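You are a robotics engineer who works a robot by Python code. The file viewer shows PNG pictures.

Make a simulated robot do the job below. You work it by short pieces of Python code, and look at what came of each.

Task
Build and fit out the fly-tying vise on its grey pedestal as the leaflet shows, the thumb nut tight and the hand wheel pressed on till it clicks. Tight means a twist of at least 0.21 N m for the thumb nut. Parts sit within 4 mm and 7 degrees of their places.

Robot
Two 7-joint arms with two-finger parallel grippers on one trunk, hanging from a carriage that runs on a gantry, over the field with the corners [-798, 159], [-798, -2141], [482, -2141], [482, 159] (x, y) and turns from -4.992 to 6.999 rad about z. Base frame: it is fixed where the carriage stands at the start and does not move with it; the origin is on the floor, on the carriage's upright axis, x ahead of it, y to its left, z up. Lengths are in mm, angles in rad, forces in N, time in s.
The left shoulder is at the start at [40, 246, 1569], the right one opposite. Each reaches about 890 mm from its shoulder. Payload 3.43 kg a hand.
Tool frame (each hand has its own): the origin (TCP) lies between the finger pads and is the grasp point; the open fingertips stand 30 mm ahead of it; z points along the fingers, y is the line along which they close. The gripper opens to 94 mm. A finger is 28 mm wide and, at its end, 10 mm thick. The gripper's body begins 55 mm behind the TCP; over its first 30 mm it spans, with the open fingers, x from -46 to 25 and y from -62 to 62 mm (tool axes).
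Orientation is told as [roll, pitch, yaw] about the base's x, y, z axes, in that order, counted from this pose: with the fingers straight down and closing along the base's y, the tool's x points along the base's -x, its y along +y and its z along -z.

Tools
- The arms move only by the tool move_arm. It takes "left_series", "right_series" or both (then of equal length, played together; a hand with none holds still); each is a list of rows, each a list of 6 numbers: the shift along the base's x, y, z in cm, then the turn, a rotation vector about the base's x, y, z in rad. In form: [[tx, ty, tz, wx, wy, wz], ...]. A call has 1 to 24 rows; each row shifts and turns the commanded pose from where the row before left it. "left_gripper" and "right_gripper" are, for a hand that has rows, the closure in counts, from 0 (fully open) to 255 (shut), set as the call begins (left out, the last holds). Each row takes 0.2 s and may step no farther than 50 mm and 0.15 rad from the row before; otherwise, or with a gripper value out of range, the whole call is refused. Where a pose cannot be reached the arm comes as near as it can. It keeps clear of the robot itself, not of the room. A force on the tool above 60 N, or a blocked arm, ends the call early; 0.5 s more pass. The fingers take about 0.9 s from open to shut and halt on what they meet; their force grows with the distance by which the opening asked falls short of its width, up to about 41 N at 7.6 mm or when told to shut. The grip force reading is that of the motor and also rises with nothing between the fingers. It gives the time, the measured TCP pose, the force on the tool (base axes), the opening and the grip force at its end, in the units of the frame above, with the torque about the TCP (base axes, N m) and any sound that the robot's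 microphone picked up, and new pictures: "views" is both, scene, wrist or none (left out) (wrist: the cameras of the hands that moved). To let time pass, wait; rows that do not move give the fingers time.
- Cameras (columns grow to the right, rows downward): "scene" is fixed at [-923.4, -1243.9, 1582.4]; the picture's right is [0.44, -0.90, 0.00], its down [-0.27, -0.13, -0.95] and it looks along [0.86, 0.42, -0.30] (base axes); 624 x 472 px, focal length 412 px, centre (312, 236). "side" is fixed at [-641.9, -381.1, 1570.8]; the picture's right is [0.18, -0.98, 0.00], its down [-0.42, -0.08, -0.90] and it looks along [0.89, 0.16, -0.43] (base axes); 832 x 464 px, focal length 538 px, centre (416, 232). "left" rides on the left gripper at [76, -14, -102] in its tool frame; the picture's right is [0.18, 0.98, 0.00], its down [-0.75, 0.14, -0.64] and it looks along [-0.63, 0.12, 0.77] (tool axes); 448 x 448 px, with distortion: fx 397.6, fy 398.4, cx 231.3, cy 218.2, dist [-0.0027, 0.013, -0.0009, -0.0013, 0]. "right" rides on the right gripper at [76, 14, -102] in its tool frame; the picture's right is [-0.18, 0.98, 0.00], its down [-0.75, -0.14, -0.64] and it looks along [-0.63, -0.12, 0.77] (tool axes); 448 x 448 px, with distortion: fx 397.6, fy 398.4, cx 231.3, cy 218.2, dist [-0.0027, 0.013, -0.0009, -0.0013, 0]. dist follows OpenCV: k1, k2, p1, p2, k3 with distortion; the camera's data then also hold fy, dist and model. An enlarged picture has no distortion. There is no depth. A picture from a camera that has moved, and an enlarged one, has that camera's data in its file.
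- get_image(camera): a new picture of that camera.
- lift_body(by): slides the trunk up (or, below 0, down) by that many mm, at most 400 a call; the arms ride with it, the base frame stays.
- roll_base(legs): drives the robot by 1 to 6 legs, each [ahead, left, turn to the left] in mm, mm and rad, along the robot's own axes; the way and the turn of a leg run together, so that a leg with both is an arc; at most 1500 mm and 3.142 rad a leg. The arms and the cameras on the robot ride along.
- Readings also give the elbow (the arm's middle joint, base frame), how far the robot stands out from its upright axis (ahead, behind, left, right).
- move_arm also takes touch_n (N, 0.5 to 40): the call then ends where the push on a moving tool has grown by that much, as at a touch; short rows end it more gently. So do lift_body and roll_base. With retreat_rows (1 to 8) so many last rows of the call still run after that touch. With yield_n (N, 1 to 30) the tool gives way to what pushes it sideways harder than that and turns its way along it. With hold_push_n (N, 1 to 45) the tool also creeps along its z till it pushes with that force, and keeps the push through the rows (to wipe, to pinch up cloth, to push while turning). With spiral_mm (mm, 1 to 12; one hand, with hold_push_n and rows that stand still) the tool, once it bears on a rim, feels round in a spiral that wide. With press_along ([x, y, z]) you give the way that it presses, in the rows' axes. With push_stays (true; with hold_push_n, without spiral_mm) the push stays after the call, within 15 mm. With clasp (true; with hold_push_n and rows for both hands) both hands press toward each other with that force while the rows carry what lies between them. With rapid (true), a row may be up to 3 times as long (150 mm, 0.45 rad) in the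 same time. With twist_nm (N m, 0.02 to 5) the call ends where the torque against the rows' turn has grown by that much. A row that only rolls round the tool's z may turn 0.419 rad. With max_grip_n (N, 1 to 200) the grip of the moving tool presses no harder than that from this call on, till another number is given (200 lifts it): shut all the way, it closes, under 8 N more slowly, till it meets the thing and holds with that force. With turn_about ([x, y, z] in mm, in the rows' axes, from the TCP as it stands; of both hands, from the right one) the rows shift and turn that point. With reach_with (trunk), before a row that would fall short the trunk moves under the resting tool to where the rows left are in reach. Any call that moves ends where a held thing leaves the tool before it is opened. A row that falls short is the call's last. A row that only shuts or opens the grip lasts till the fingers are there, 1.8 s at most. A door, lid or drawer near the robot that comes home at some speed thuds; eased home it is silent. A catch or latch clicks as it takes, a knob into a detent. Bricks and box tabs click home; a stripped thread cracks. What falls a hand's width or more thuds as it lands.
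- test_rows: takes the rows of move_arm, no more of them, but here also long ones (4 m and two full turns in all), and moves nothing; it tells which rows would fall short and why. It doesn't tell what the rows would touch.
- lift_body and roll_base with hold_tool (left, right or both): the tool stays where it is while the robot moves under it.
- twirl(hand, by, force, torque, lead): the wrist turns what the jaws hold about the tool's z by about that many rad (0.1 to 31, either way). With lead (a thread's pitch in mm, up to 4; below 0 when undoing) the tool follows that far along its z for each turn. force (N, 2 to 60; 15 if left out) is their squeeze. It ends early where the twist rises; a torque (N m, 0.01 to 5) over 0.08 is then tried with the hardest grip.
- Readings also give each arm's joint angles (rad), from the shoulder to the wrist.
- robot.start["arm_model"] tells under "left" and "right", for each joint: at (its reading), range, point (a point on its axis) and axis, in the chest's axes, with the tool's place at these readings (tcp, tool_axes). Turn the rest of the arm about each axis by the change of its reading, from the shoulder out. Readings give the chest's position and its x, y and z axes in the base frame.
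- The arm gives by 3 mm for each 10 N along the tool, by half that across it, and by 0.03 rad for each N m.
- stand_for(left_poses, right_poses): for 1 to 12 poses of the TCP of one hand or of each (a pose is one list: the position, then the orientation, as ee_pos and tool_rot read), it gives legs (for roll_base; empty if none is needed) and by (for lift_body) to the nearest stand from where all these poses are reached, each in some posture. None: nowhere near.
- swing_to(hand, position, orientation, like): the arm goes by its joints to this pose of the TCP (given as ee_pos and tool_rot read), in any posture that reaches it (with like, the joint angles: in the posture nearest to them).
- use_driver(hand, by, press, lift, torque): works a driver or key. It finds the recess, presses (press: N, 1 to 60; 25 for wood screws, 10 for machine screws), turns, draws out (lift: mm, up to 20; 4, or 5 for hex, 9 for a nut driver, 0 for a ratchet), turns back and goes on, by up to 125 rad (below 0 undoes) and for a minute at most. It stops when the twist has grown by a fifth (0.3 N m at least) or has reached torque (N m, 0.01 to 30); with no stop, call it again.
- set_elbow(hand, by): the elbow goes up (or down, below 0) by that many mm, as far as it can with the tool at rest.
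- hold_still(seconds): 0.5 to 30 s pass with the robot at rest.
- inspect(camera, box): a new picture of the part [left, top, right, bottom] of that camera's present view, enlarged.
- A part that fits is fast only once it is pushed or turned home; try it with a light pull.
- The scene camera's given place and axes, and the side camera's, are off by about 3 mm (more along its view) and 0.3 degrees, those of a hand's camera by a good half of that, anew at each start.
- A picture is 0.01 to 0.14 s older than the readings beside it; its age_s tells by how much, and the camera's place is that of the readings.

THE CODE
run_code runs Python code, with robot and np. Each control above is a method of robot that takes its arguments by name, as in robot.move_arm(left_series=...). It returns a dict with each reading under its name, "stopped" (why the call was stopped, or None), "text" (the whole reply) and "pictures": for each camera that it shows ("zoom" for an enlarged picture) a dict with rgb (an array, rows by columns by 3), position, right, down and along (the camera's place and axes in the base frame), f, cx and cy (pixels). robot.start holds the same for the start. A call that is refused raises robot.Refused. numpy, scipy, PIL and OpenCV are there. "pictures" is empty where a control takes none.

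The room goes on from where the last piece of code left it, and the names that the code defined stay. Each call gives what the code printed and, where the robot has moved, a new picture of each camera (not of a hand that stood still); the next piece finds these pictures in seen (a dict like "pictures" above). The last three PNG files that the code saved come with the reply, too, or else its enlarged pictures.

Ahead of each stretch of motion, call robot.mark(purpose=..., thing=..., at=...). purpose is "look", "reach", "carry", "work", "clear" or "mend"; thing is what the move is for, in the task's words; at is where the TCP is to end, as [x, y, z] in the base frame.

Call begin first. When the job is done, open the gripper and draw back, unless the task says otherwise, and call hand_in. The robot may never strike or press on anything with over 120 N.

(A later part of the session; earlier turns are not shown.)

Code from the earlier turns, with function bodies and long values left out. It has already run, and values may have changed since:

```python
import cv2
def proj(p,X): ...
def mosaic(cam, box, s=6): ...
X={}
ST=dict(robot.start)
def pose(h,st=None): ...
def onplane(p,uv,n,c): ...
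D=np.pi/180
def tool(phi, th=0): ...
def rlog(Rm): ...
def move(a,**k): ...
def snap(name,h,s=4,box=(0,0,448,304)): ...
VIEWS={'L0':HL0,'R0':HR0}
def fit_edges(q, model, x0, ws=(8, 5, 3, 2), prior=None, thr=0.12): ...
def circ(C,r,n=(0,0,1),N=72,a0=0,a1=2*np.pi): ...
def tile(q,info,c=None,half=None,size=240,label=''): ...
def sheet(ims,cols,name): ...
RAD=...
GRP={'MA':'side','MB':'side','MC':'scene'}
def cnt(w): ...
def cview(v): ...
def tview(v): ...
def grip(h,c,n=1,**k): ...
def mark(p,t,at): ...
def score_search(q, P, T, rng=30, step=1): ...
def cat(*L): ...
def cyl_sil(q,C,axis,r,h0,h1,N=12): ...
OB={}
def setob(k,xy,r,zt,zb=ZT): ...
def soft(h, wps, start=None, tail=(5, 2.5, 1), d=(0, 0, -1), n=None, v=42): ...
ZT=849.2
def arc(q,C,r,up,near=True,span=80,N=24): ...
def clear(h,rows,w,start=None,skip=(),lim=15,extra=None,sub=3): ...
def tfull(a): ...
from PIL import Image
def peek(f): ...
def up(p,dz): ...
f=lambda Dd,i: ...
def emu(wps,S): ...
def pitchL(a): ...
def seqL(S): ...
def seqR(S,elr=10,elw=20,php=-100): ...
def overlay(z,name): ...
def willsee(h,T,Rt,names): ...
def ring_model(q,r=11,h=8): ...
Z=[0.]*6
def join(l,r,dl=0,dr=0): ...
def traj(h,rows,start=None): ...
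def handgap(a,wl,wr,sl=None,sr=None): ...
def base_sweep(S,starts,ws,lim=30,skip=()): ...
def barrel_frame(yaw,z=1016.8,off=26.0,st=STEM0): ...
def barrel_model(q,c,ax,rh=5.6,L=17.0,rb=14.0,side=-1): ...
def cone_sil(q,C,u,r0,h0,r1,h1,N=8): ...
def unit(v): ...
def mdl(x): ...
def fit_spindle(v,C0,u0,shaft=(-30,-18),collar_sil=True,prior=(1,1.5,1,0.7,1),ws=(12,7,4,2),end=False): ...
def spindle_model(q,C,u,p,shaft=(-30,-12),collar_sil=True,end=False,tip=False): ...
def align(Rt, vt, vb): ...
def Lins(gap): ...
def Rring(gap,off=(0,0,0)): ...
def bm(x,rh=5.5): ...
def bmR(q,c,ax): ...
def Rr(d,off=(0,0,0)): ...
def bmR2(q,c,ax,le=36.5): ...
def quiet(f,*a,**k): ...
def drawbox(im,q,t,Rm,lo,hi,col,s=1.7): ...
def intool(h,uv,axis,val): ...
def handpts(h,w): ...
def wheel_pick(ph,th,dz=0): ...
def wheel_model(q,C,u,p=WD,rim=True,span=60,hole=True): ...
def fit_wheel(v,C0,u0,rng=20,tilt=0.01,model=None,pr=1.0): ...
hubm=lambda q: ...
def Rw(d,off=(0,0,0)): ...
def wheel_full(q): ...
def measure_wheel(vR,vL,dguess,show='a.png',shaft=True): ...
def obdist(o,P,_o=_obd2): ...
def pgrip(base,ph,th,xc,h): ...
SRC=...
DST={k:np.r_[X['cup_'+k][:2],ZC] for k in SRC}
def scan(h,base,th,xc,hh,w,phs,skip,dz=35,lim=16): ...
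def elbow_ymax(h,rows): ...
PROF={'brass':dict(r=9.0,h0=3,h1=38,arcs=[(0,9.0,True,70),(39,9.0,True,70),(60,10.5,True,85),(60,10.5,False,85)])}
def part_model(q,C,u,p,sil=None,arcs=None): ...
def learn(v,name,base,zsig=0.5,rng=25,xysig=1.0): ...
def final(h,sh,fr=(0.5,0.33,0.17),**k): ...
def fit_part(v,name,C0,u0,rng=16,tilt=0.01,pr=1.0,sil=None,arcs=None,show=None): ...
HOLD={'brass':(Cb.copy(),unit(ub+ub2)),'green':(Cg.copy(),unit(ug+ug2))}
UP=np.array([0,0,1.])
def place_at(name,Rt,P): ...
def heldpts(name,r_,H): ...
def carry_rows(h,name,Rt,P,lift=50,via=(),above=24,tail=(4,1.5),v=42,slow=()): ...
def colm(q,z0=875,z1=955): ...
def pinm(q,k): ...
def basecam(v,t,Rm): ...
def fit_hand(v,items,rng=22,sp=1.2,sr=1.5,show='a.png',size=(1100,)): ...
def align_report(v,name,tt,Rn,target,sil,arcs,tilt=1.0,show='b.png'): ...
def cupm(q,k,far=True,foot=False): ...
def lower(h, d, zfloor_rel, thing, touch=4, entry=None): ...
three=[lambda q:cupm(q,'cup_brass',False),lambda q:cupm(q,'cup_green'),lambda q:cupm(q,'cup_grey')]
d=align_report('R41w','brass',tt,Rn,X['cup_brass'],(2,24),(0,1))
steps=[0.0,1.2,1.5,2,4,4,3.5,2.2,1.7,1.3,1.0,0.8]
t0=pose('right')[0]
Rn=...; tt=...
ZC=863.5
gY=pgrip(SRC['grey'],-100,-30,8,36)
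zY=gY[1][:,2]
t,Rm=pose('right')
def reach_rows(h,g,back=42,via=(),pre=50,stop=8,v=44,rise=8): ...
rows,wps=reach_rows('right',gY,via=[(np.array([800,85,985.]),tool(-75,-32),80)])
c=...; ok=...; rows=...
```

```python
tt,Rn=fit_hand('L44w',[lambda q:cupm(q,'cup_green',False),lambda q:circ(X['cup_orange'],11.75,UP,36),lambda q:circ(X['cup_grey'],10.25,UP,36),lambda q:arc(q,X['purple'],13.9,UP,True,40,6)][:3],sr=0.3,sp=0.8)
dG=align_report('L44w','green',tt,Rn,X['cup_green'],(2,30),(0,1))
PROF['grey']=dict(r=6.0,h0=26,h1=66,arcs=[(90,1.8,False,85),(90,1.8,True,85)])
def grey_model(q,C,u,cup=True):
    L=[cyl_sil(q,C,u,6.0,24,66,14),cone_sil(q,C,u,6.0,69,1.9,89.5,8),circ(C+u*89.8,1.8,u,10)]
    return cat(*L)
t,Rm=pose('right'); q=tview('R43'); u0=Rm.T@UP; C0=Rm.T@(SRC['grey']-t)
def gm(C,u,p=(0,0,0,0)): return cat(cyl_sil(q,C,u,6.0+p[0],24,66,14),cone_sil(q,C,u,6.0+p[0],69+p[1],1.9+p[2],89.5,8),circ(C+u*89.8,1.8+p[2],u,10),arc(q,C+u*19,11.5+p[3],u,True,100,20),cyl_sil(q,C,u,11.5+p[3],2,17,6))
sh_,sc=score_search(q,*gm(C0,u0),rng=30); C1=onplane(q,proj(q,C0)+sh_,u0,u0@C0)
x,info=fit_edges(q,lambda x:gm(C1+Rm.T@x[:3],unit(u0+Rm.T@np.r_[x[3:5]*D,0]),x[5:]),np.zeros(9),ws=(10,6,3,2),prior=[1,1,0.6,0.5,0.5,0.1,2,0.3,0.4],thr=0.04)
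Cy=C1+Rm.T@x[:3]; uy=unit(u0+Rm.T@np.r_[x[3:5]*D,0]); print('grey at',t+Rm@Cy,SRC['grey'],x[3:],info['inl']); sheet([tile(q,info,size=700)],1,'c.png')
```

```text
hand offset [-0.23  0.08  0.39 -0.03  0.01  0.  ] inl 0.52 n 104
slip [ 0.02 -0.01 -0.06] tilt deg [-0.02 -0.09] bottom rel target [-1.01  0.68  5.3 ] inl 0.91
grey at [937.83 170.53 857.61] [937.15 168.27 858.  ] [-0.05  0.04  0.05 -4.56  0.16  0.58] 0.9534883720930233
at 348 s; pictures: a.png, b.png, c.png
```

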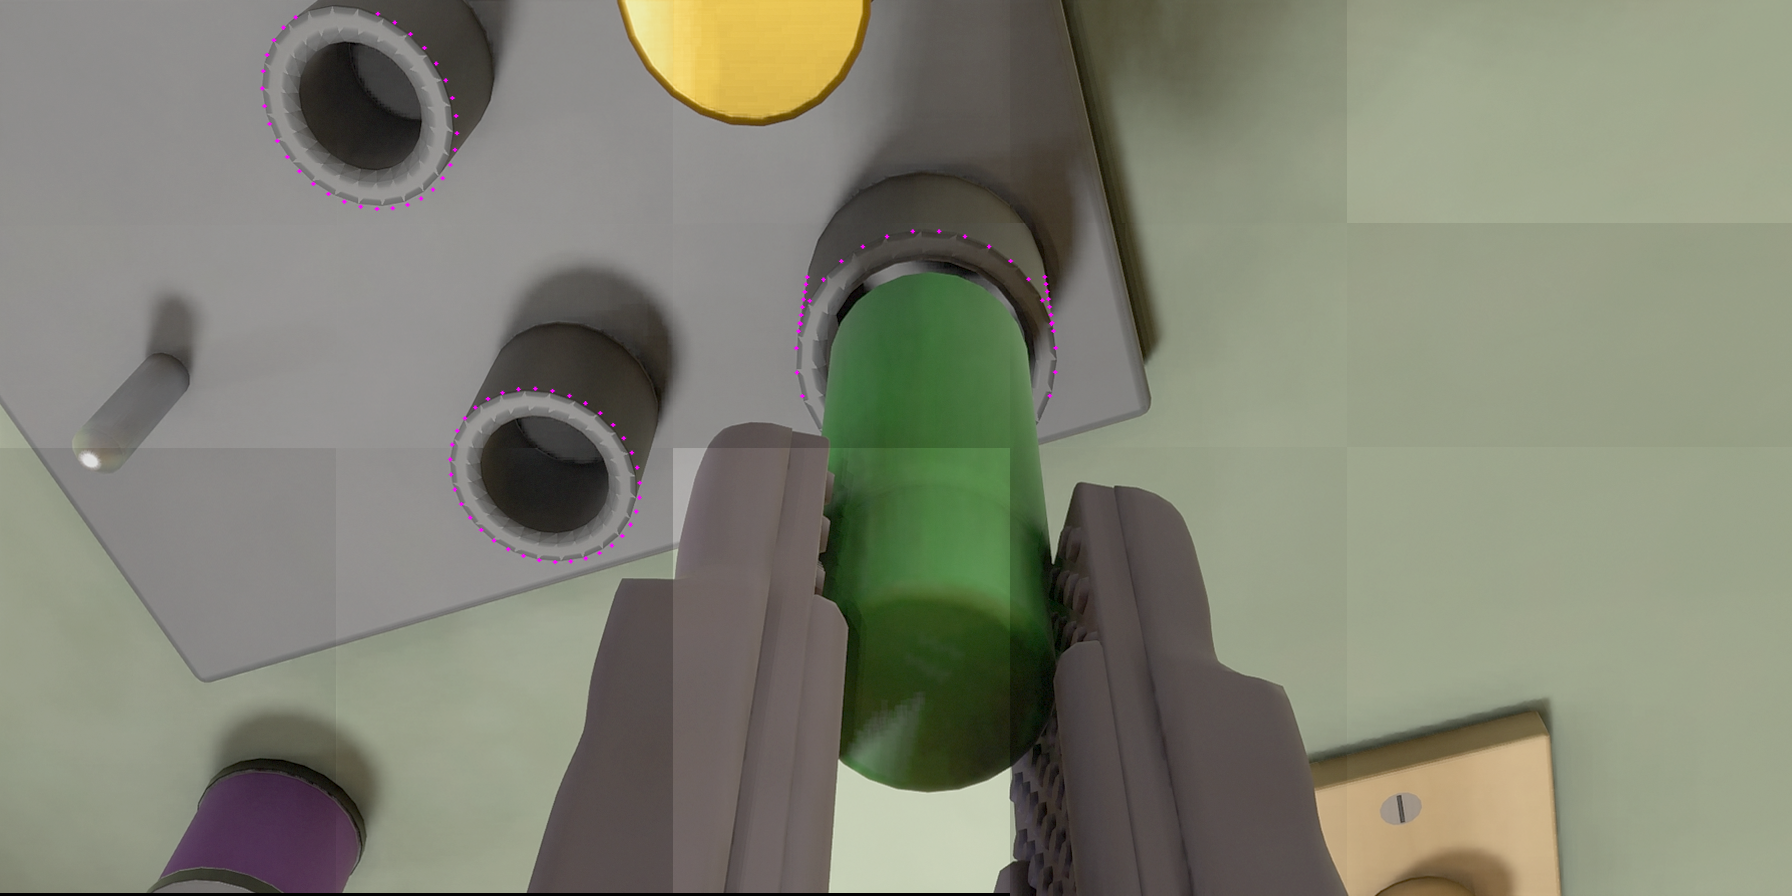

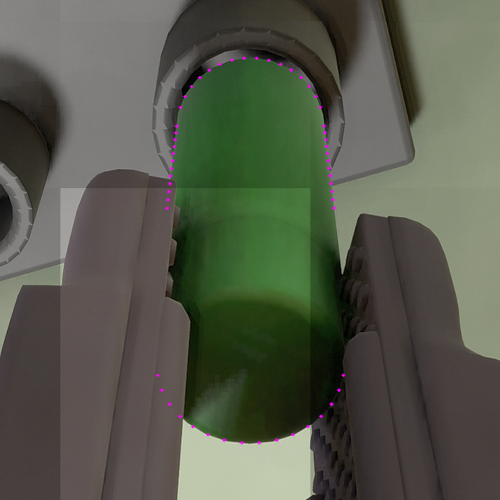

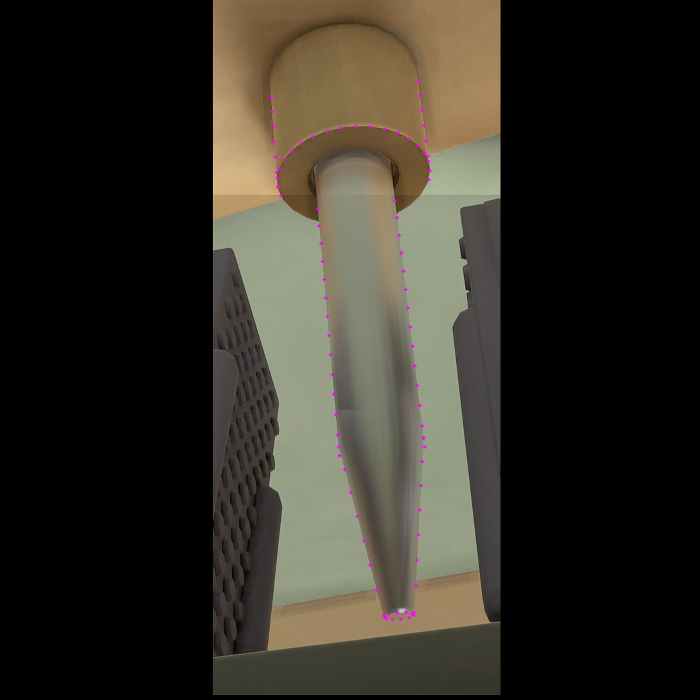

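```python
r=lower('left',dG*[0.6,0.6,1],-22.6,'green tool',touch=6)
t,Rm=pose('right'); desY=np.array([8,0,30.])-36*uy; sh=Rm@(Cy-desY); nom=8*zY; sh=nom+0.65*(sh-nom); print(sh)
mark('reach','grey tool',t+sh); r=final('right',sh)
def fit_generic(v,model,C0,u0,rng=20,tilt=0.3,pr=0.8,show=None):
    q=tview(v); Cc,uu,info,_=fit_wheel(v,C0,u0,rng=rng,tilt=tilt,model=lambda C,u:model(q,C,u),pr=pr)
    if show: sheet([tile(q,info,size=600)],1,show)
    return Cc,uu,info
greyA=lambda q,C,u:cat(cyl_sil(q,C,u,6.03,24,63,14),cone_sil(q,C,u,6.03,65,2.05,89.5,8),arc(q,C+u*19,12.05,u,True,100,20),cyl_sil(q,C,u,12.05,2,17,6))
snap('R45','right',s=4,box=(168,30,280,300)); Cy,uy,info=fit_generic('R45',greyA,desY,uy,rng=26,show='a.png'); print(Cy-desY,info['inl'])
snap('L45w','left',s=4,box=(0,0,336,224))
tt,Rn=fit_hand('L45w',[lambda q:arc(q,X['cup_green'],15.5,UP,True,70,16),lambda q:circ(X['cup_orange'],11.6,UP,36),lambda q:circ(X['cup_grey'],10.1,UP,36)],sr=0.3,sp=0.8,show='b.png'); print('green foot',tt+Rn@HOLD['green'][0])
```

```text
t 350.6 stopped: None
  left [638.7, 116.7, 941.2] [0.002, -0.001, -0.487] F [0.7, -0.1, 0.8] T [0.06, -0.06, -0.04] open 20.9 18.4 q [0.764, 0.251, -1.58, 1.353, -1.119, -0.7, 1.241]
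  > left joints allow a turn about the tool's z of: [4.887, -4.538]
  > stops so far: 1
went [  1.   -2.  -27.9] foot rel rim z -22.6
[ 0.99  6.97 -5.24]
t 351.4 stopped: None
  right [937.1, 161.6, 923.2] [0.001, -0.513, 1.395] F [-0.3, 0.0, 0.5] T [-0.02, 0.01, -0.03] open 31.0 0.1 q [0.513, 0.262, -0.709, 0.838, -0.524, -0.459, 0.487]
  > right joints allow a turn about the tool's z of: [2.618, -5.061]
  > stops so far: 1
[-0.92  1.34  0.44] 0.9605263157894737
hand offset [-0.24  0.95  0.74 -0.04  0.01  0.05] inl 0.53 n 88
green foot [637.59 118.42 863.54]
at 351 s; pictures: scene, right, left, side, a.png, b.png
```

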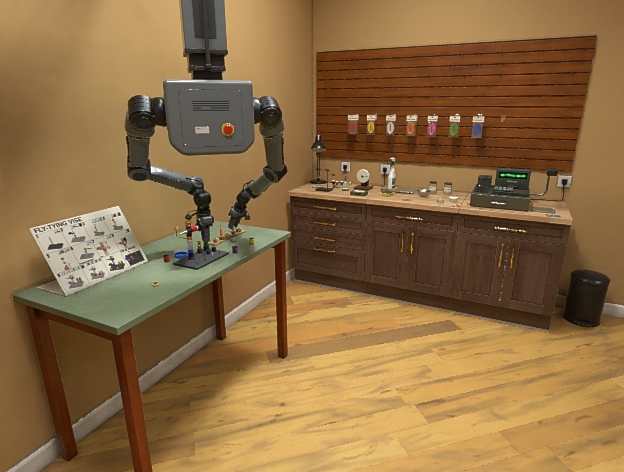

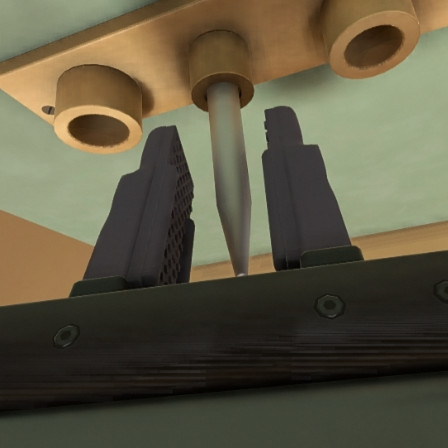

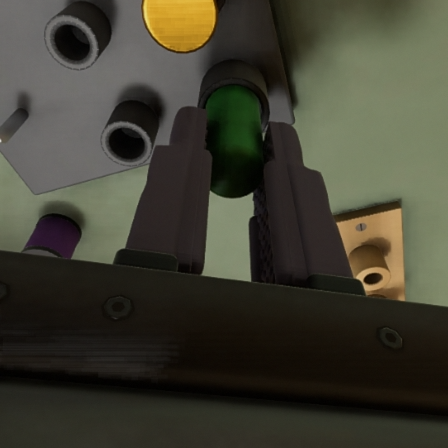

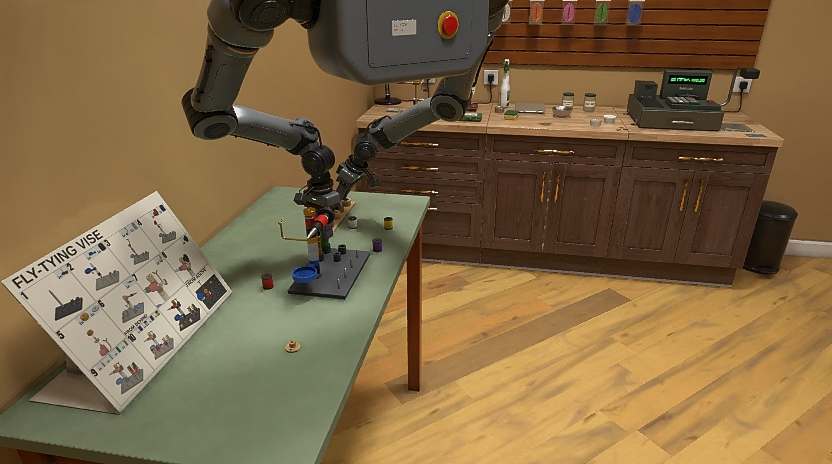

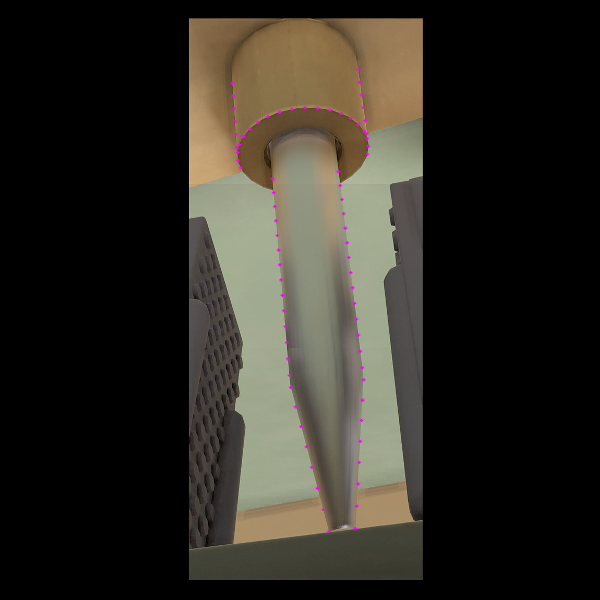

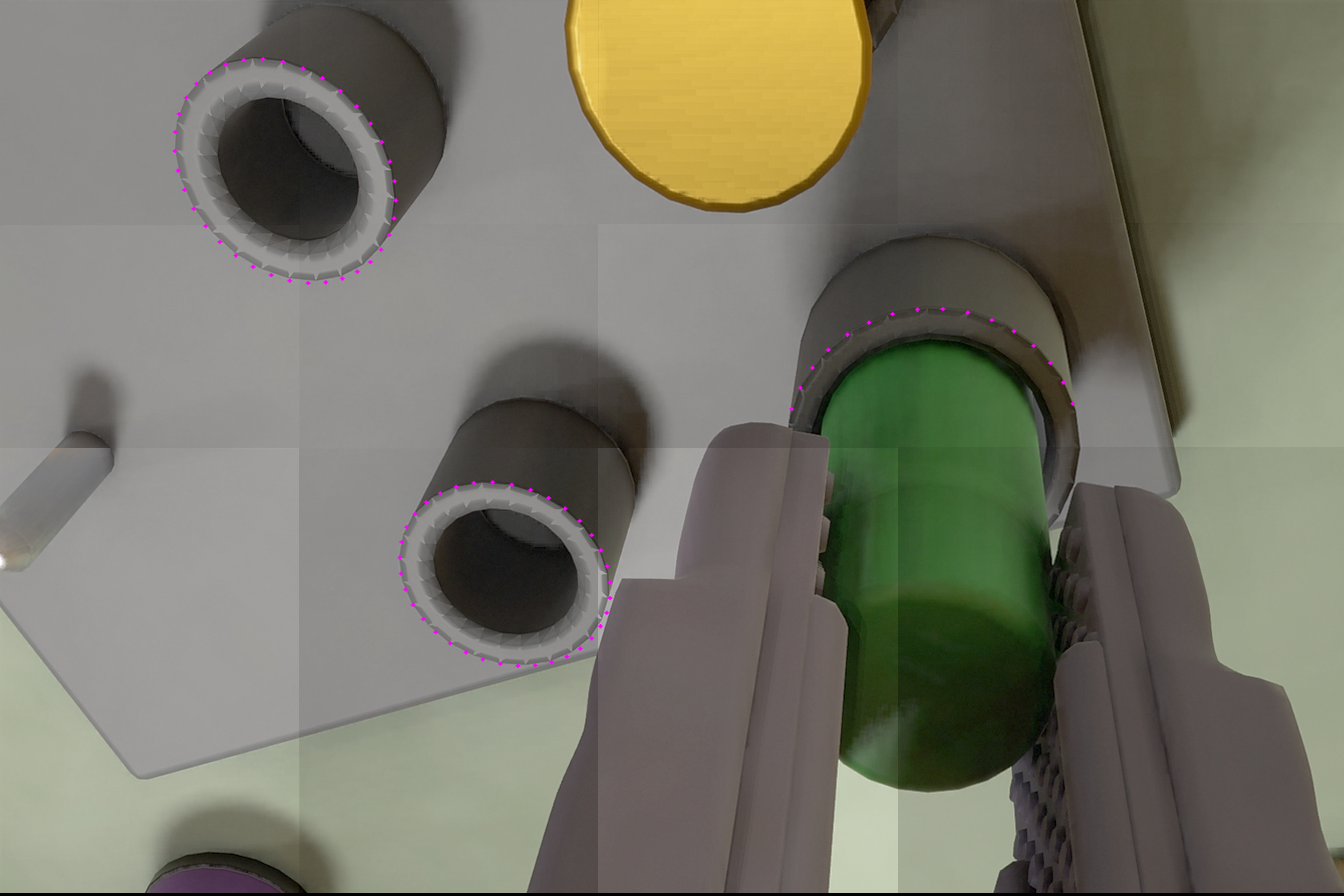

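```python
t,Rm=pose('right'); sh=Rm[:,1]*0.8*Cy[1]
mark('reach','grey tool',t+sh); r=move({'right_series':[[float(k) for k in np.r_[sh/10,0,0,0]],Z,Z,Z],'right_gripper':255},max_grip_n=20)
greyB=lambda q,C,u:cat(cyl_sil(q,C,u,6.03,22,32,8),arc(q,C+u*19,12.05,u,True,100,20),cyl_sil(q,C,u,12.05,2,17,6))
snap('gR45','right',s=4,box=(168,30,280,300)); Cy2,uy2,info=fit_generic('gR45',greyB,Cy*[1,0,1],uy,rng=16,show='a.png'); print(Cy2-desY,info['inl'],ST['right_opening'])
setob('green_in',DST['green'],11.6,931); OB.pop('greytip',None)
setob('grey_in',DST['grey'],6,954); setob('orange_in',DST['orange'],7.5,958)
SPOOL={'red':'redspool','purple':'purple','white':'white','yellow':'yellow'}; PIN={'yellow':'pin1','red':'pin2','white':'pin3','purple':'pin4'}
for k in SPOOL: SRC[k]=np.r_[X[SPOOL[k]][:2],ZT]; DST[k]=np.r_[X[PIN[k]][:2],ZC]
print('red pick'); scan('left',SRC['red'],-28,6,13,44,(150,175,200,225),('redspool',))
print('red place'); scan('left',DST['red'],-28,6,13,40,(-150,-130,-110,-90),('pin2',))
for k in('purple','white','yellow'):
    print(k,'pick'); scan('right',SRC[k],-28,6,13,42,(-120,-100,-80),(k,'orangetip'))
    print(k,'place'); scan('right',DST[k],-28,6,13,40,(-110,-90,-70),(PIN[k],'purple'))
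for k in('grey_in','orange_in'): OB.pop(k)
```

```text
t 352.7 stopped: None
  right [935.6, 161.7, 923.7] [0.001, -0.513, 1.396] F [-0.4, -0.5, 0.7] T [-0.01, 0.0, 0.01] open 12.9 18.4 q [0.511, 0.262, -0.71, 0.841, -0.522, -0.463, 0.487]
  > right joints allow a turn about the tool's z of: [2.618, -5.061]
  > stops so far: 1
[-0.85  0.23  0.22] 0.9791666666666666 12.9
red pick
   150 0.58 {('finger', 'table'): (8.4, 1)}
   175 0.69 {('finger', 'table'): (8.4, 1)}
   200 0.62 {('finger', 'table'): (8.4, 1)}
   225 0.63 {('body', 'fork'): (15.7, 1), ('finger', 'table'): (8.4, 1)}
red place
   -150 0.6 {('body', 'collar'): (12.5, 1), ('finger', 'plate'): (10.7, 1)}
   -130 0.54 {('finger', 'pin1'): (15.2, 1), ('finger', 'plate'): (10.7, 1)}
   -110 0.35 {('finger', 'pin1'): (14.6, 1), ('finger', 'plate'): (10.7, 1)}
   -90 0.4 {('finger', 'plate'): (10.7, 1)}
purple pick
   -120 0.66 {('finger', 'plate'): (6.3, 1), ('finger', 'table'): (8.4, 1)}
   -100 0.7 {('finger', 'plate'): (7.6, 1), ('finger', 'table'): (8.4, 1)}
   -80 0.72 {('finger', 'plate'): (9.0, 1), ('finger', 'table'): (8.4, 1)}
purple place
   -110 0.58 {('finger', 'cup_grey'): (12.9, 1), ('finger', 'pin3'): (14.7, 1), ('finger', 'plate'): (10.7, 1)}
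   -90 0.63 {('finger', 'plate'): (10.7, 1)}
   -70 0.65 {('finger', 'orange_in'): (15.6, 1), ('finger', 'cup_orange'): (11.6, 1), ('finger', 'plate'): (10.7, 1)}
white pick
   -120 0.6 {('finger', 'table'): (8.4, 1)}
   -100 0.62 {('finger', 'table'): (8.4, 1)}
   -80 0.64 {('finger', 'table'): (8.4, 1)}
white place
   -110 0.53 {('finger', 'pin2'): (14.5, 1), ('finger', 'plate'): (10.7, 1)}
   -90 0.59 {('finger', 'plate'): (10.7, 1)}
   -70 0.61 {('finger', 'cup_grey'): (13.9, 1), ('finger', 'pin4'): (14.6, 1), ('finger', 'plate'): (10.7, 1)}
yellow pick
   -120 0.73 {('finger', 'table'): (8.4, 1)}
   -100 0.77 {('finger', 'table'): (8.4, 1)}
   -80 0.71 {('finger', 'table'): (8.4, 1)}
yellow place
   -110 0.38 {('finger', 'plate'): (10.7, 1)}
   -90 0.46 {('finger', 'plate'): (10.7, 1)}
   -70 0.51 {('finger', 'pin2'): (15.2, 1), ('finger', 'plate'): (10.7, 1)}
at 353 s; pictures: scene, right, side, a.png
```

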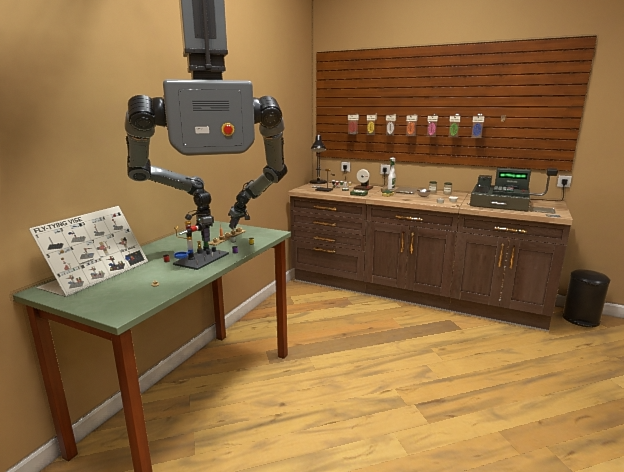

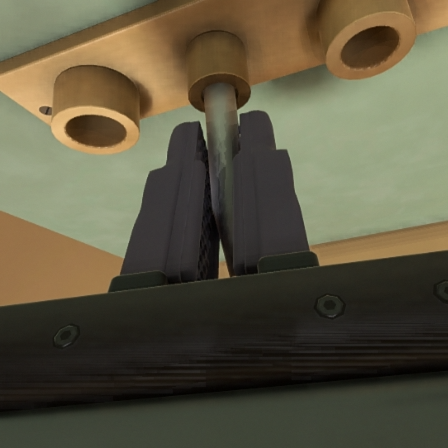

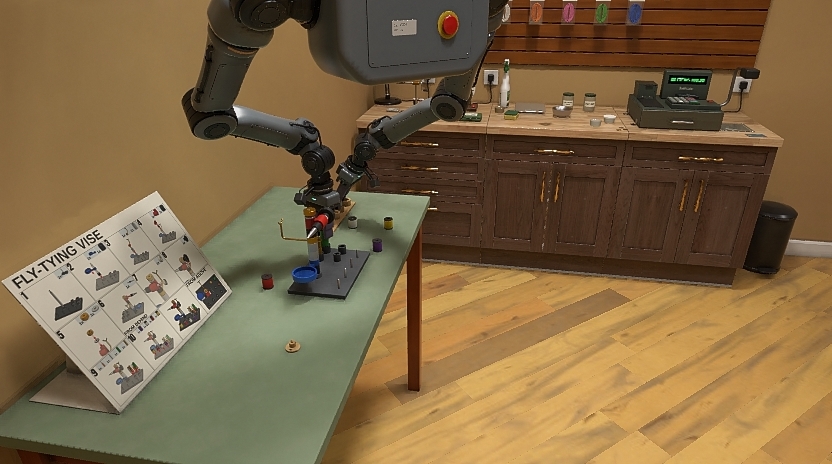

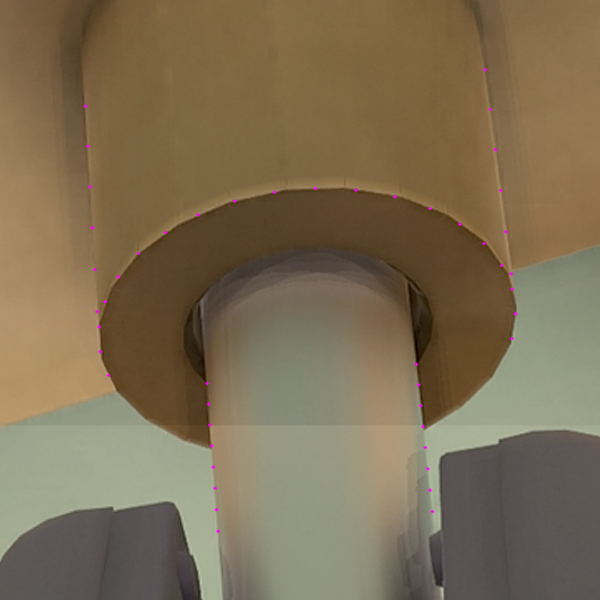

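```python
q=snap('gR45b','right',s=6,box=(186,95,260,290)); im=(255*(q['rgb']/255.)**0.45).astype(np.uint8); tq=tview('gR45b'); im2=im.copy()
P,_=cat(cyl_sil(tq,Cy2,uy2,6.03,22,65,30),cone_sil(tq,Cy2,uy2,6.03,65,2.05,89.5,16))
for p in proj(tq,P): cv2.circle(im2,(int(p[0]),int(p[1])),1,(255,0,255),-1)
Image.fromarray(np.hstack([im,im2])).save('a.png')
M=mosaic('scene',[222,205,262,250]); Image.fromarray((255*(M['rgb']/255.)**0.6).astype(np.uint8)).resize((720,810),Image.LANCZOS).save('b.png')
q=tview('L29f'); print(ST['right_grip_force'])
```

```text
18.4
at 353 s; pictures: a.png, b.png
```

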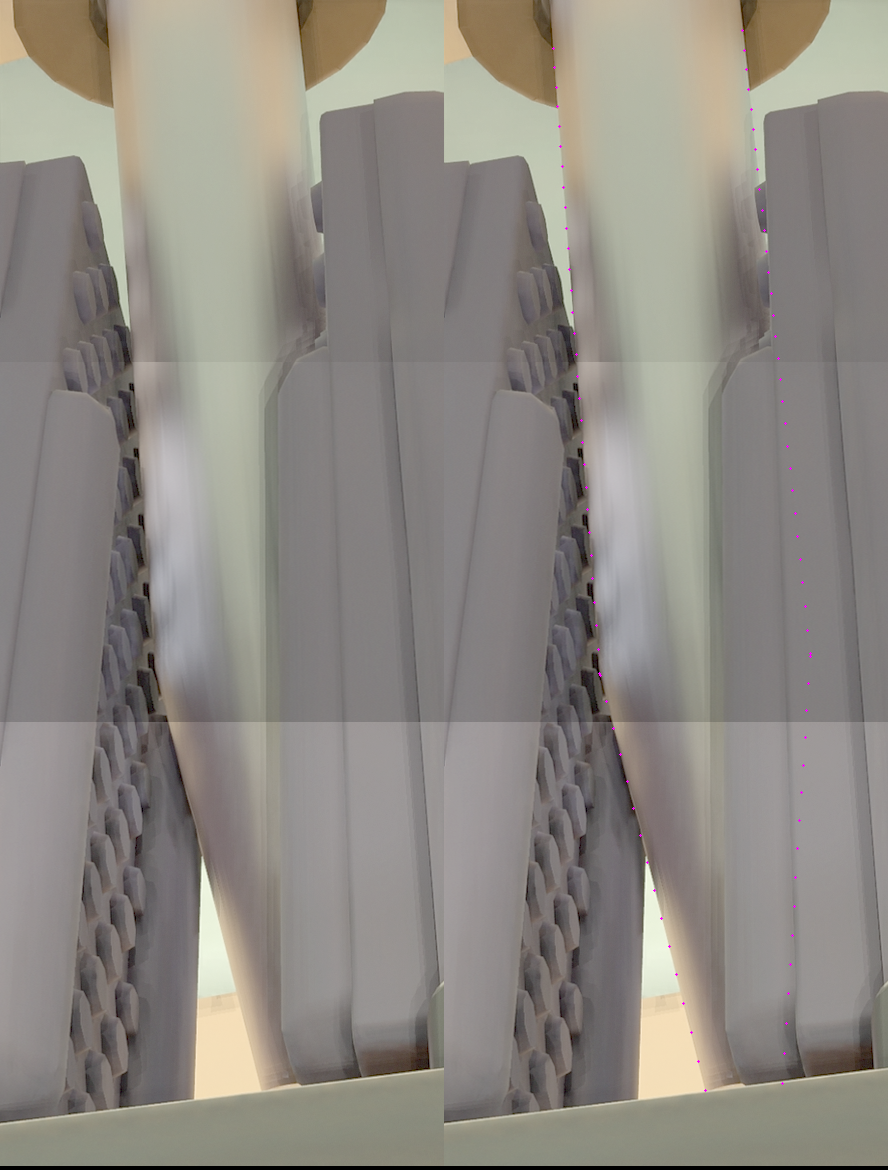

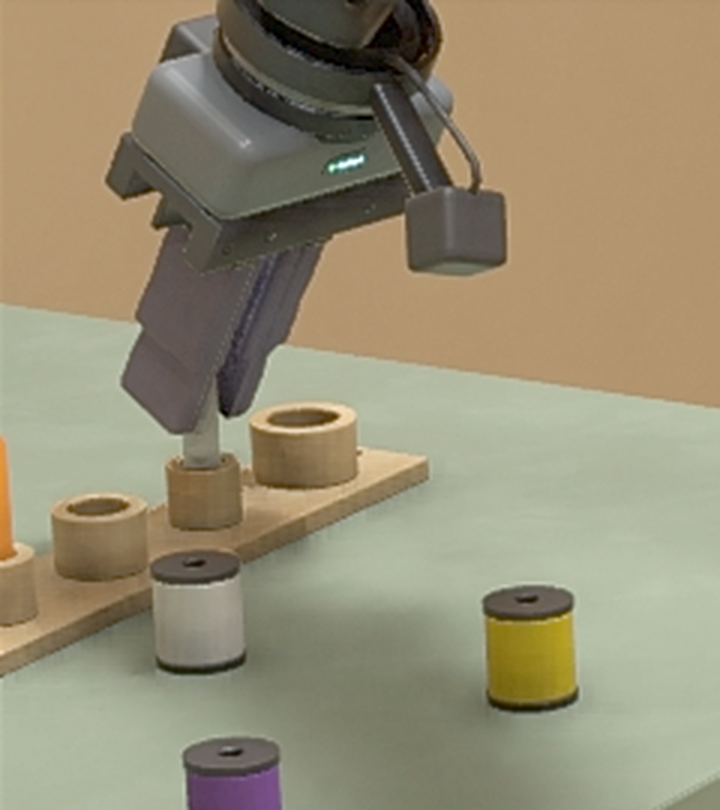

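```python
r=move({'right_series':[Z,Z],'right_gripper':255},max_grip_n=200)
snap('gR46','right',s=4,box=(168,30,280,300))
greyC=lambda q,C,u:cat(cyl_sil(q,C,u,6.03,22,33,10),tuple(k[:12] for k in cyl_sil(q,C,u,6.03,34,63,12)),tuple(k[:8] for k in cone_sil(q,C,u,6.03,65,2.05,89.5,8)))
q=tview('gR46'); P,_=greyC(q,Cy2,uy2); im=(255*(q['rgb']/255.)**0.55).astype(np.uint8)
for p in proj(q,P): cv2.circle(im,(int(p[0]),int(p[1])),1,(255,0,255),-1)
Image.fromarray(im).save('a.png')
```

```text
t 353.3 stopped: None
  right [936.9, 162.7, 924.6] [-0.001, -0.517, 1.397] F [0.4, -0.2, 2.5] T [0.04, -0.03, 0.04] open 11.6 41.5 q [0.508, 0.264, -0.71, 0.848, -0.518, -0.463, 0.487]
  > right joints allow a turn about the tool's z of: [2.618, -5.061]
  > stops so far: 1
at 353 s; pictures: scene, side, a.png
```

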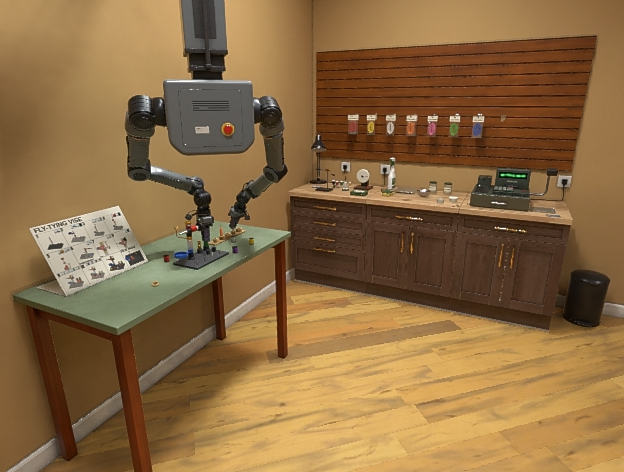

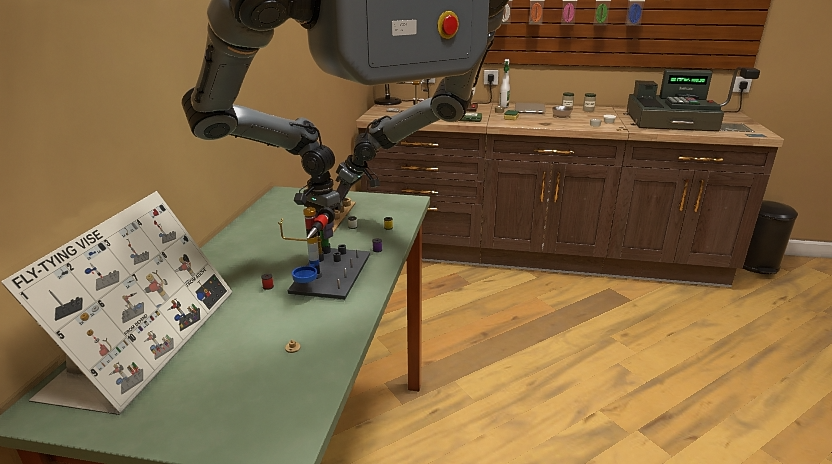

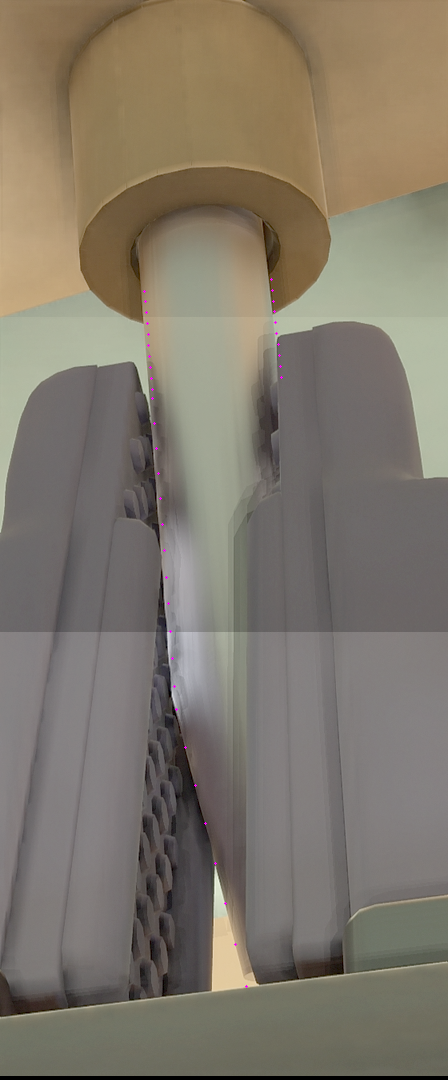

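```python
gRd=pgrip(SRC['red'],178,-28,6,13); t,Rm=pose('left'); z=gRd[1][:,2]
wps=[(up(t,42)+[0,4,0],Rm,22),(np.array([600,258,1000.]),tool(160,-5),70),(np.array([455,262,985.]),tool(172,-22),55),(gRd[0]-z*48+[0,0,6],gRd[1],25),(gRd[0]-z*8,gRd[1])]
rows=soft('left',wps,tail=(4,1.5),d=z,v=44); ok=tfull({'left_series':rows}); c=clear('left',rows,44,lim=22); print(len(rows),ok,c,elbow_ymax('left',rows))
if ok=='OK' and c>4:
    mark('clear','green tool',wps[0][0]); grip('left',cnt(44))
    mark('reach','red spool',wps[-1][0]); r=move({'left_series':rows}); print(pose('left')[0]-wps[-1][0])
    q=snap('L47','left',s=4,box=(176,50,288,200)); Image.fromarray((255*(q['rgb']/255.)**0.6).astype(np.uint8)).save('a.png')
    HOLD['grey']=(Cy2*[1,0,1]-0.9*uy2,uy2.copy())
    rows,g=carry_rows('right','grey',tool(-55,-30),np.r_[X['cup_grey'][:2],885.5+5],lift=58,above=28,v=42,slow=(5,9,12),via=[(np.array([850,75,978.]),tool(-85,-30),60)])
    ok=tfull({'right_series':rows}); c=clear('right',rows,13,lim=18,extra=heldpts('grey',6,90),skip=('rack4',)); hg=min(handgap(join([Z],rows),44,13)); print(len(rows),ok,c,hg)
    if ok=='OK' and c>3.5 and hg>30:
        mark('carry','grey tool',g[0]); r=move({'right_series':rows}); print(pose('right')[0]-g[0],rlog(pose('right')[1]@g[1].T)/D)
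        q=snap('R48w','right',s=4,box=(0,0,448,290)); Image.fromarray((255*(q['rgb']/255.)**0.6).astype(np.uint8)).save('b.png')
```

```text
close: {('finger', 'brass_in'): (21.3, 1), ('finger', 'green_in'): (9.9, 1), ('finger', 'redspool'): (7.8, 13), ('finger', 'table'): (15.5, 13)}
13 OK 7.8 392
t 354.3 stopped: None
  left [638.7, 116.6, 940.9] [0.001, 0.001, -0.487] F [1.3, -0.3, 0.4] T [-0.04, -0.04, 0.02] open 43.5 0.0 q [0.764, 0.251, -1.58, 1.351, -1.119, -0.698, 1.239]
  > left joints allow a turn about the tool's z of: [4.887, -4.538]
  > stops so far: 1
t 357.4 stopped: None
  left [436.9, 208.0, 898.4] [-0.004, -0.489, -0.034] F [1.0, 0.1, 0.5] T [-0.02, 0.0, 0.01] open 43.5 0.1 q [0.295, 0.991, -1.545, 1.691, 0.024, -0.347, 0.784]
  > left joints allow a turn about the tool's z of: [4.189, -3.491]
  > stops so far: 1
[ 0.45 -0.15 -0.17]
close: {('held', 'table'): (9.5, 1), ('held', 'cup_grey'): (5.4, 17)}
17 OK 5.4 156
t 361.1 stopped: None
  right [597.8, 62.4, 954.6] [-0.001, -0.518, 2.18] F [0.0, 1.0, -0.4] T [0.04, 0.0, -0.02] open 11.6 40.6 q [0.12, 0.424, -1.016, 1.662, -0.62, -0.714, 0.29]
  > right joints allow a turn about the tool's z of: [2.618, -4.363]
  > stops so far: 1
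[ 0.55  0.78 -2.62] [ 0.09  0.25 -0.12]
at 361 s; pictures: scene, right, left, side, a.png, b.png
```

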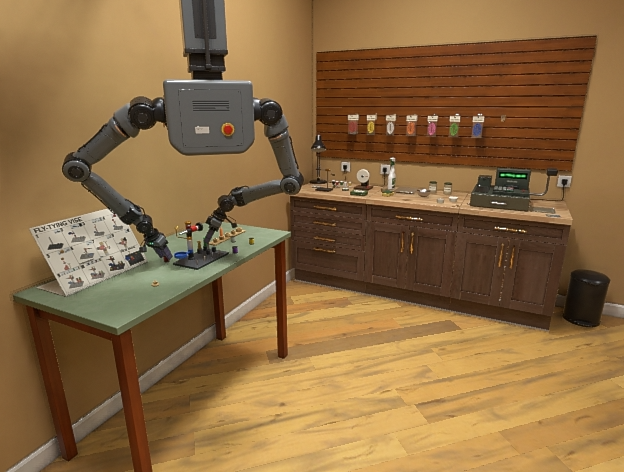

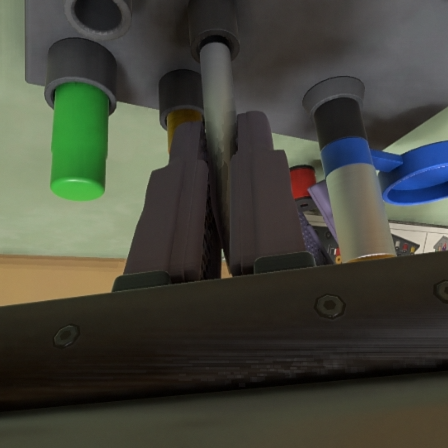

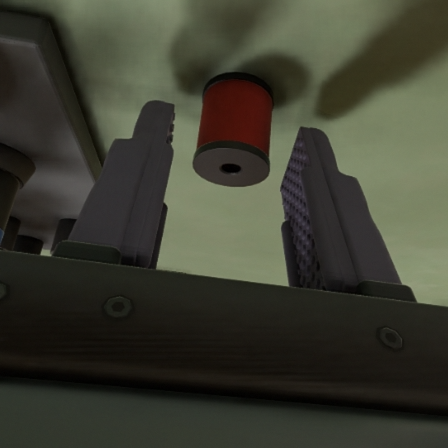

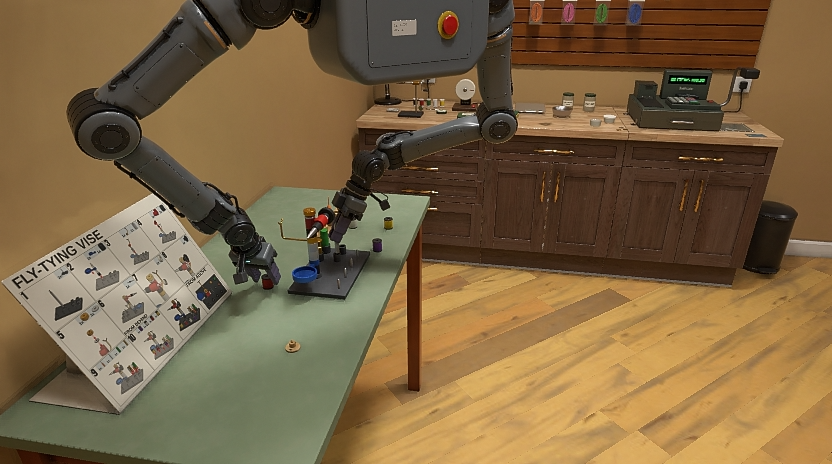

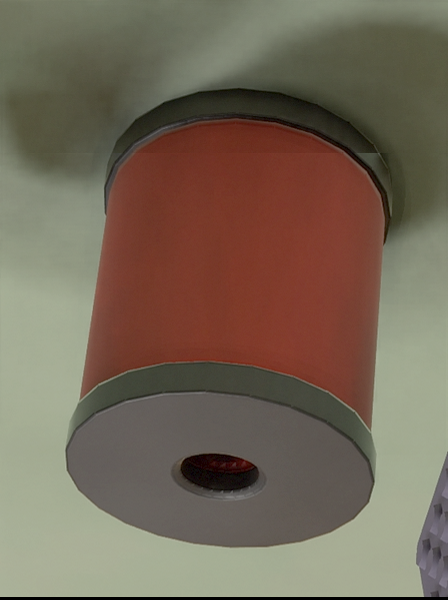

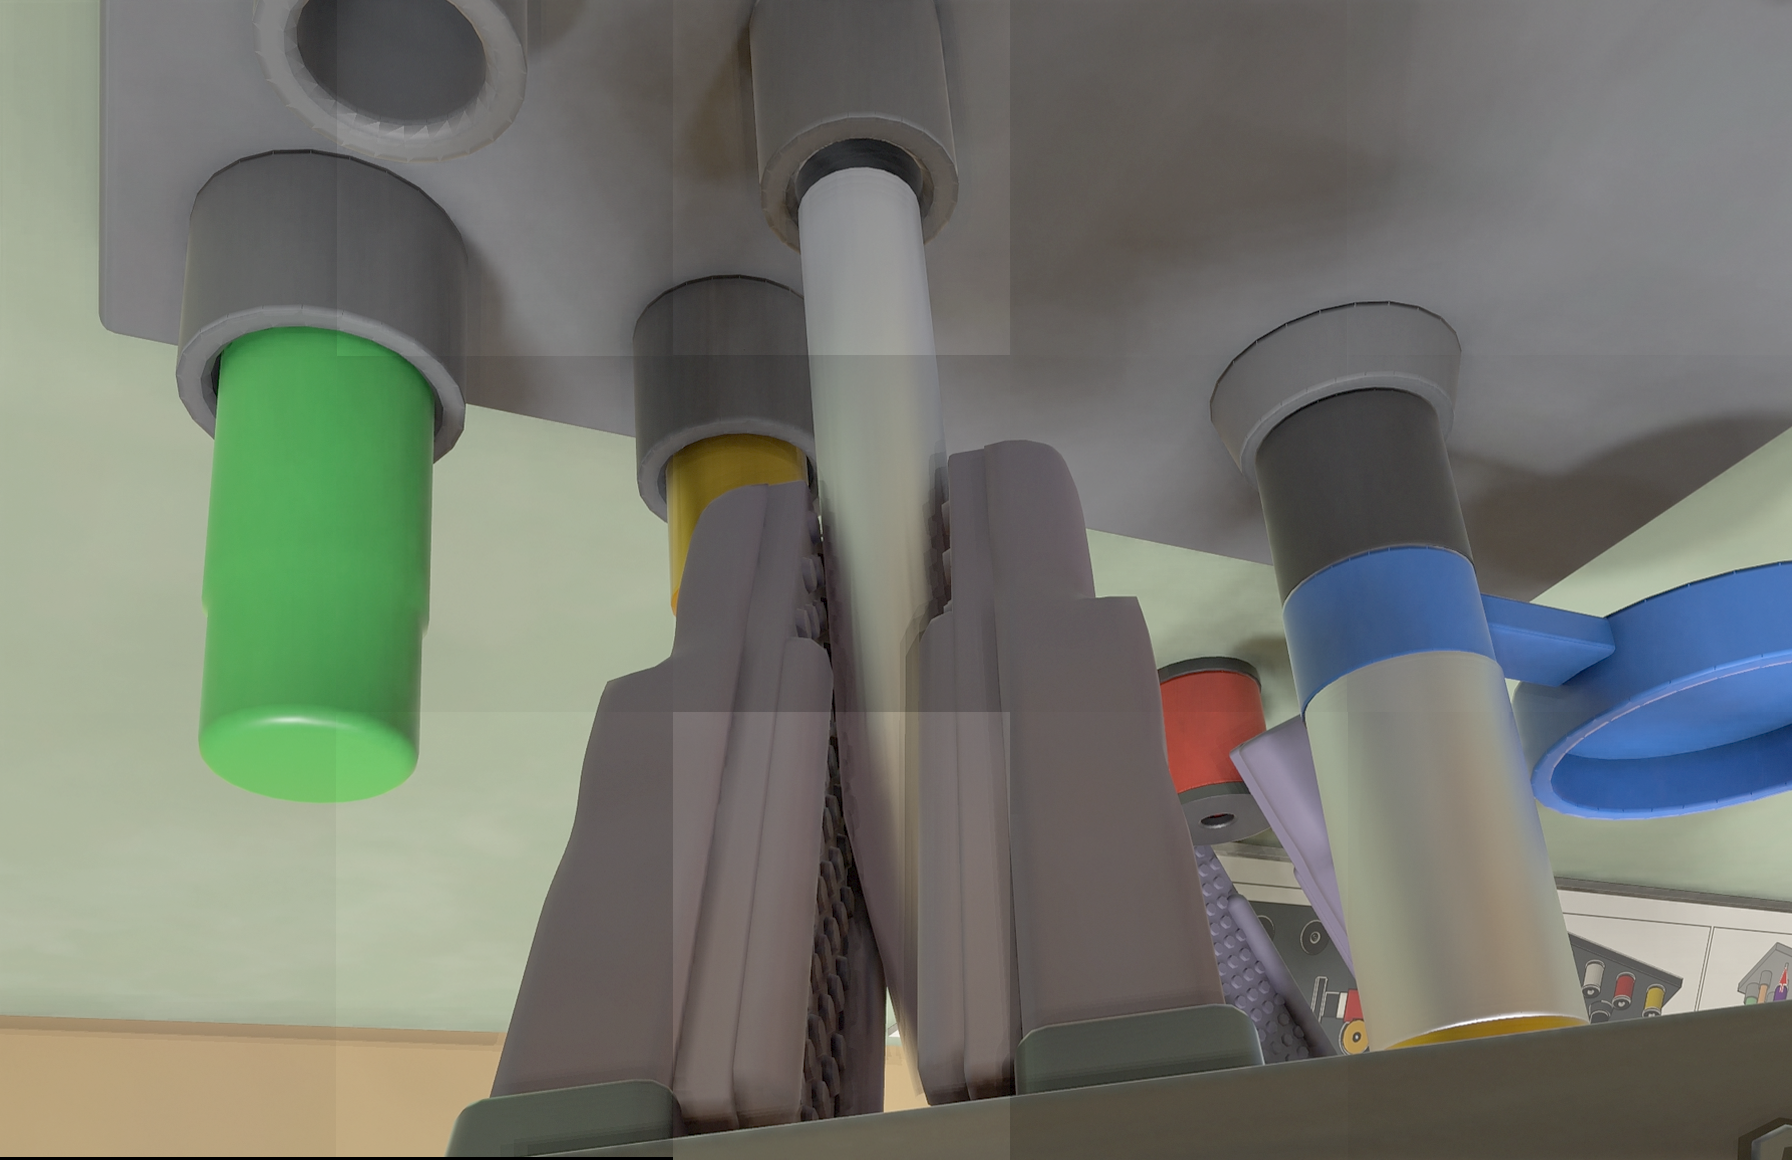

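```python
RAD['cup_grey']=10.1; RAD['cup_orange']=11.6
tt,Rn=fit_hand('R48w',[lambda q:cupm(q,'cup_grey',False),lambda q:cat(arc(q,X['cup_green'],15.5,UP,True,105,20),cyl_sil(q,X['cup_green'],UP,15.5,-20,-2,8)),lambda q:arc(q,X['cup_orange'],11.6,UP,False,110,20),lambda q:arc(q,X['cup_brass'],12.75,UP,True,45,10)],sr=0.3,sp=0.8,show=None)
def foot_fit(v,name,r_,tt,Rn,cup,hs=(1,30),extra=None,show='a.png',lsig=2.0):
    q=tview(v); C0,u0=HOLD[name]; e2=np.array([0,1.,0]); e1=np.cross(e2,u0)
    def par(x): return C0+e1*x[0]+e2*x[1]+u0*x[2],unit(u0+(e1*x[3]+e2*x[4])*D)
    def m(x):
        C_,u_=par(x); L=[arc(q,C_,r_,u_,True,75,16),cyl_sil(q,C_,u_,r_,hs[0],hs[1],14)]
        if extra: L.append(extra(q,C_,u_))
        return cat(*L)
    x,info=fit_edges(q,m,np.zeros(5),ws=(14,8,4,2),prior=[0.3,0.6,lsig,0.5,1.0],thr=0.04); C_,u_=par(x); d=tt+Rn@C_-X[cup]
    print('in-hand change',np.round(x,2),'foot rel rim',np.round(d,2),'tilt',np.round((Rn@u_)[:2]/D,2),'inl',round(info['inl'],2))
    return d,C_,u_,tile(q,info,size=500)
dY,Cf,uf,t1=foot_fit('R48w','grey',6.0,tt,Rn,'cup_grey')
def side_foot(tt,Rn,Cf,uf,r_,cup,box,nm,hs=(1,22)):
    M=mosaic('side',box); VIEWS[nm]=M; GRP[nm]='side'; qs=cview(nm); F0=tt+Rn@Cf; ub_=Rn@uf; ex=unit(np.cross(UP,F0-qs['position']))
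    xc,ic=fit_edges(qs,lambda x:cat(arc(qs,X[cup]+ex*x[0]+UP*x[1],RAD[cup],UP,True,100,16),cyl_sil(qs,X[cup]+ex*x[0]+UP*x[1],UP,RAD[cup],-20,-2,8)),[0,0],ws=(3,2,1.5),prior=[1,1],thr=0.04)
    xf,i_=fit_edges(qs,lambda x:cat(arc(qs,F0+ex*x[0]+UP*x[1],r_,ub_,True,70,12),cyl_sil(qs,F0+ex*x[0]+UP*x[1],ub_,r_,hs[0],hs[1],10)),[0,0],ws=(4,3,2,1.5),prior=[2,2],thr=0.04)
    print('side: foot further by (across, up)',np.round(xf-xc,2),'across dir',np.round(ex,2)); i_['mod']=np.vstack([i_['mod'],ic['mod']]); return tile(qs,i_,size=500)
t2_=side_foot(tt,Rn,Cf,uf,6.0,'cup_grey',[320,220,370,270],'Ms8'); sheet([t1,t2_],2,'a.png')
```

```text
hand offset [ 0.16 -1.58  0.95 -0.01 -0.    8.02] inl 0.63 n 101
in-hand change [-1.66 -0.07  1.18 -0.18  0.13] foot rel rim [ 1.4  -2.05  4.55] tilt [ 0.24 -0.31] inl 1.0
side: foot further by (across, up) [ 1.05 -1.65] across dir [-0.34  0.94  0.  ]
at 361 s; pictures: a.png
```

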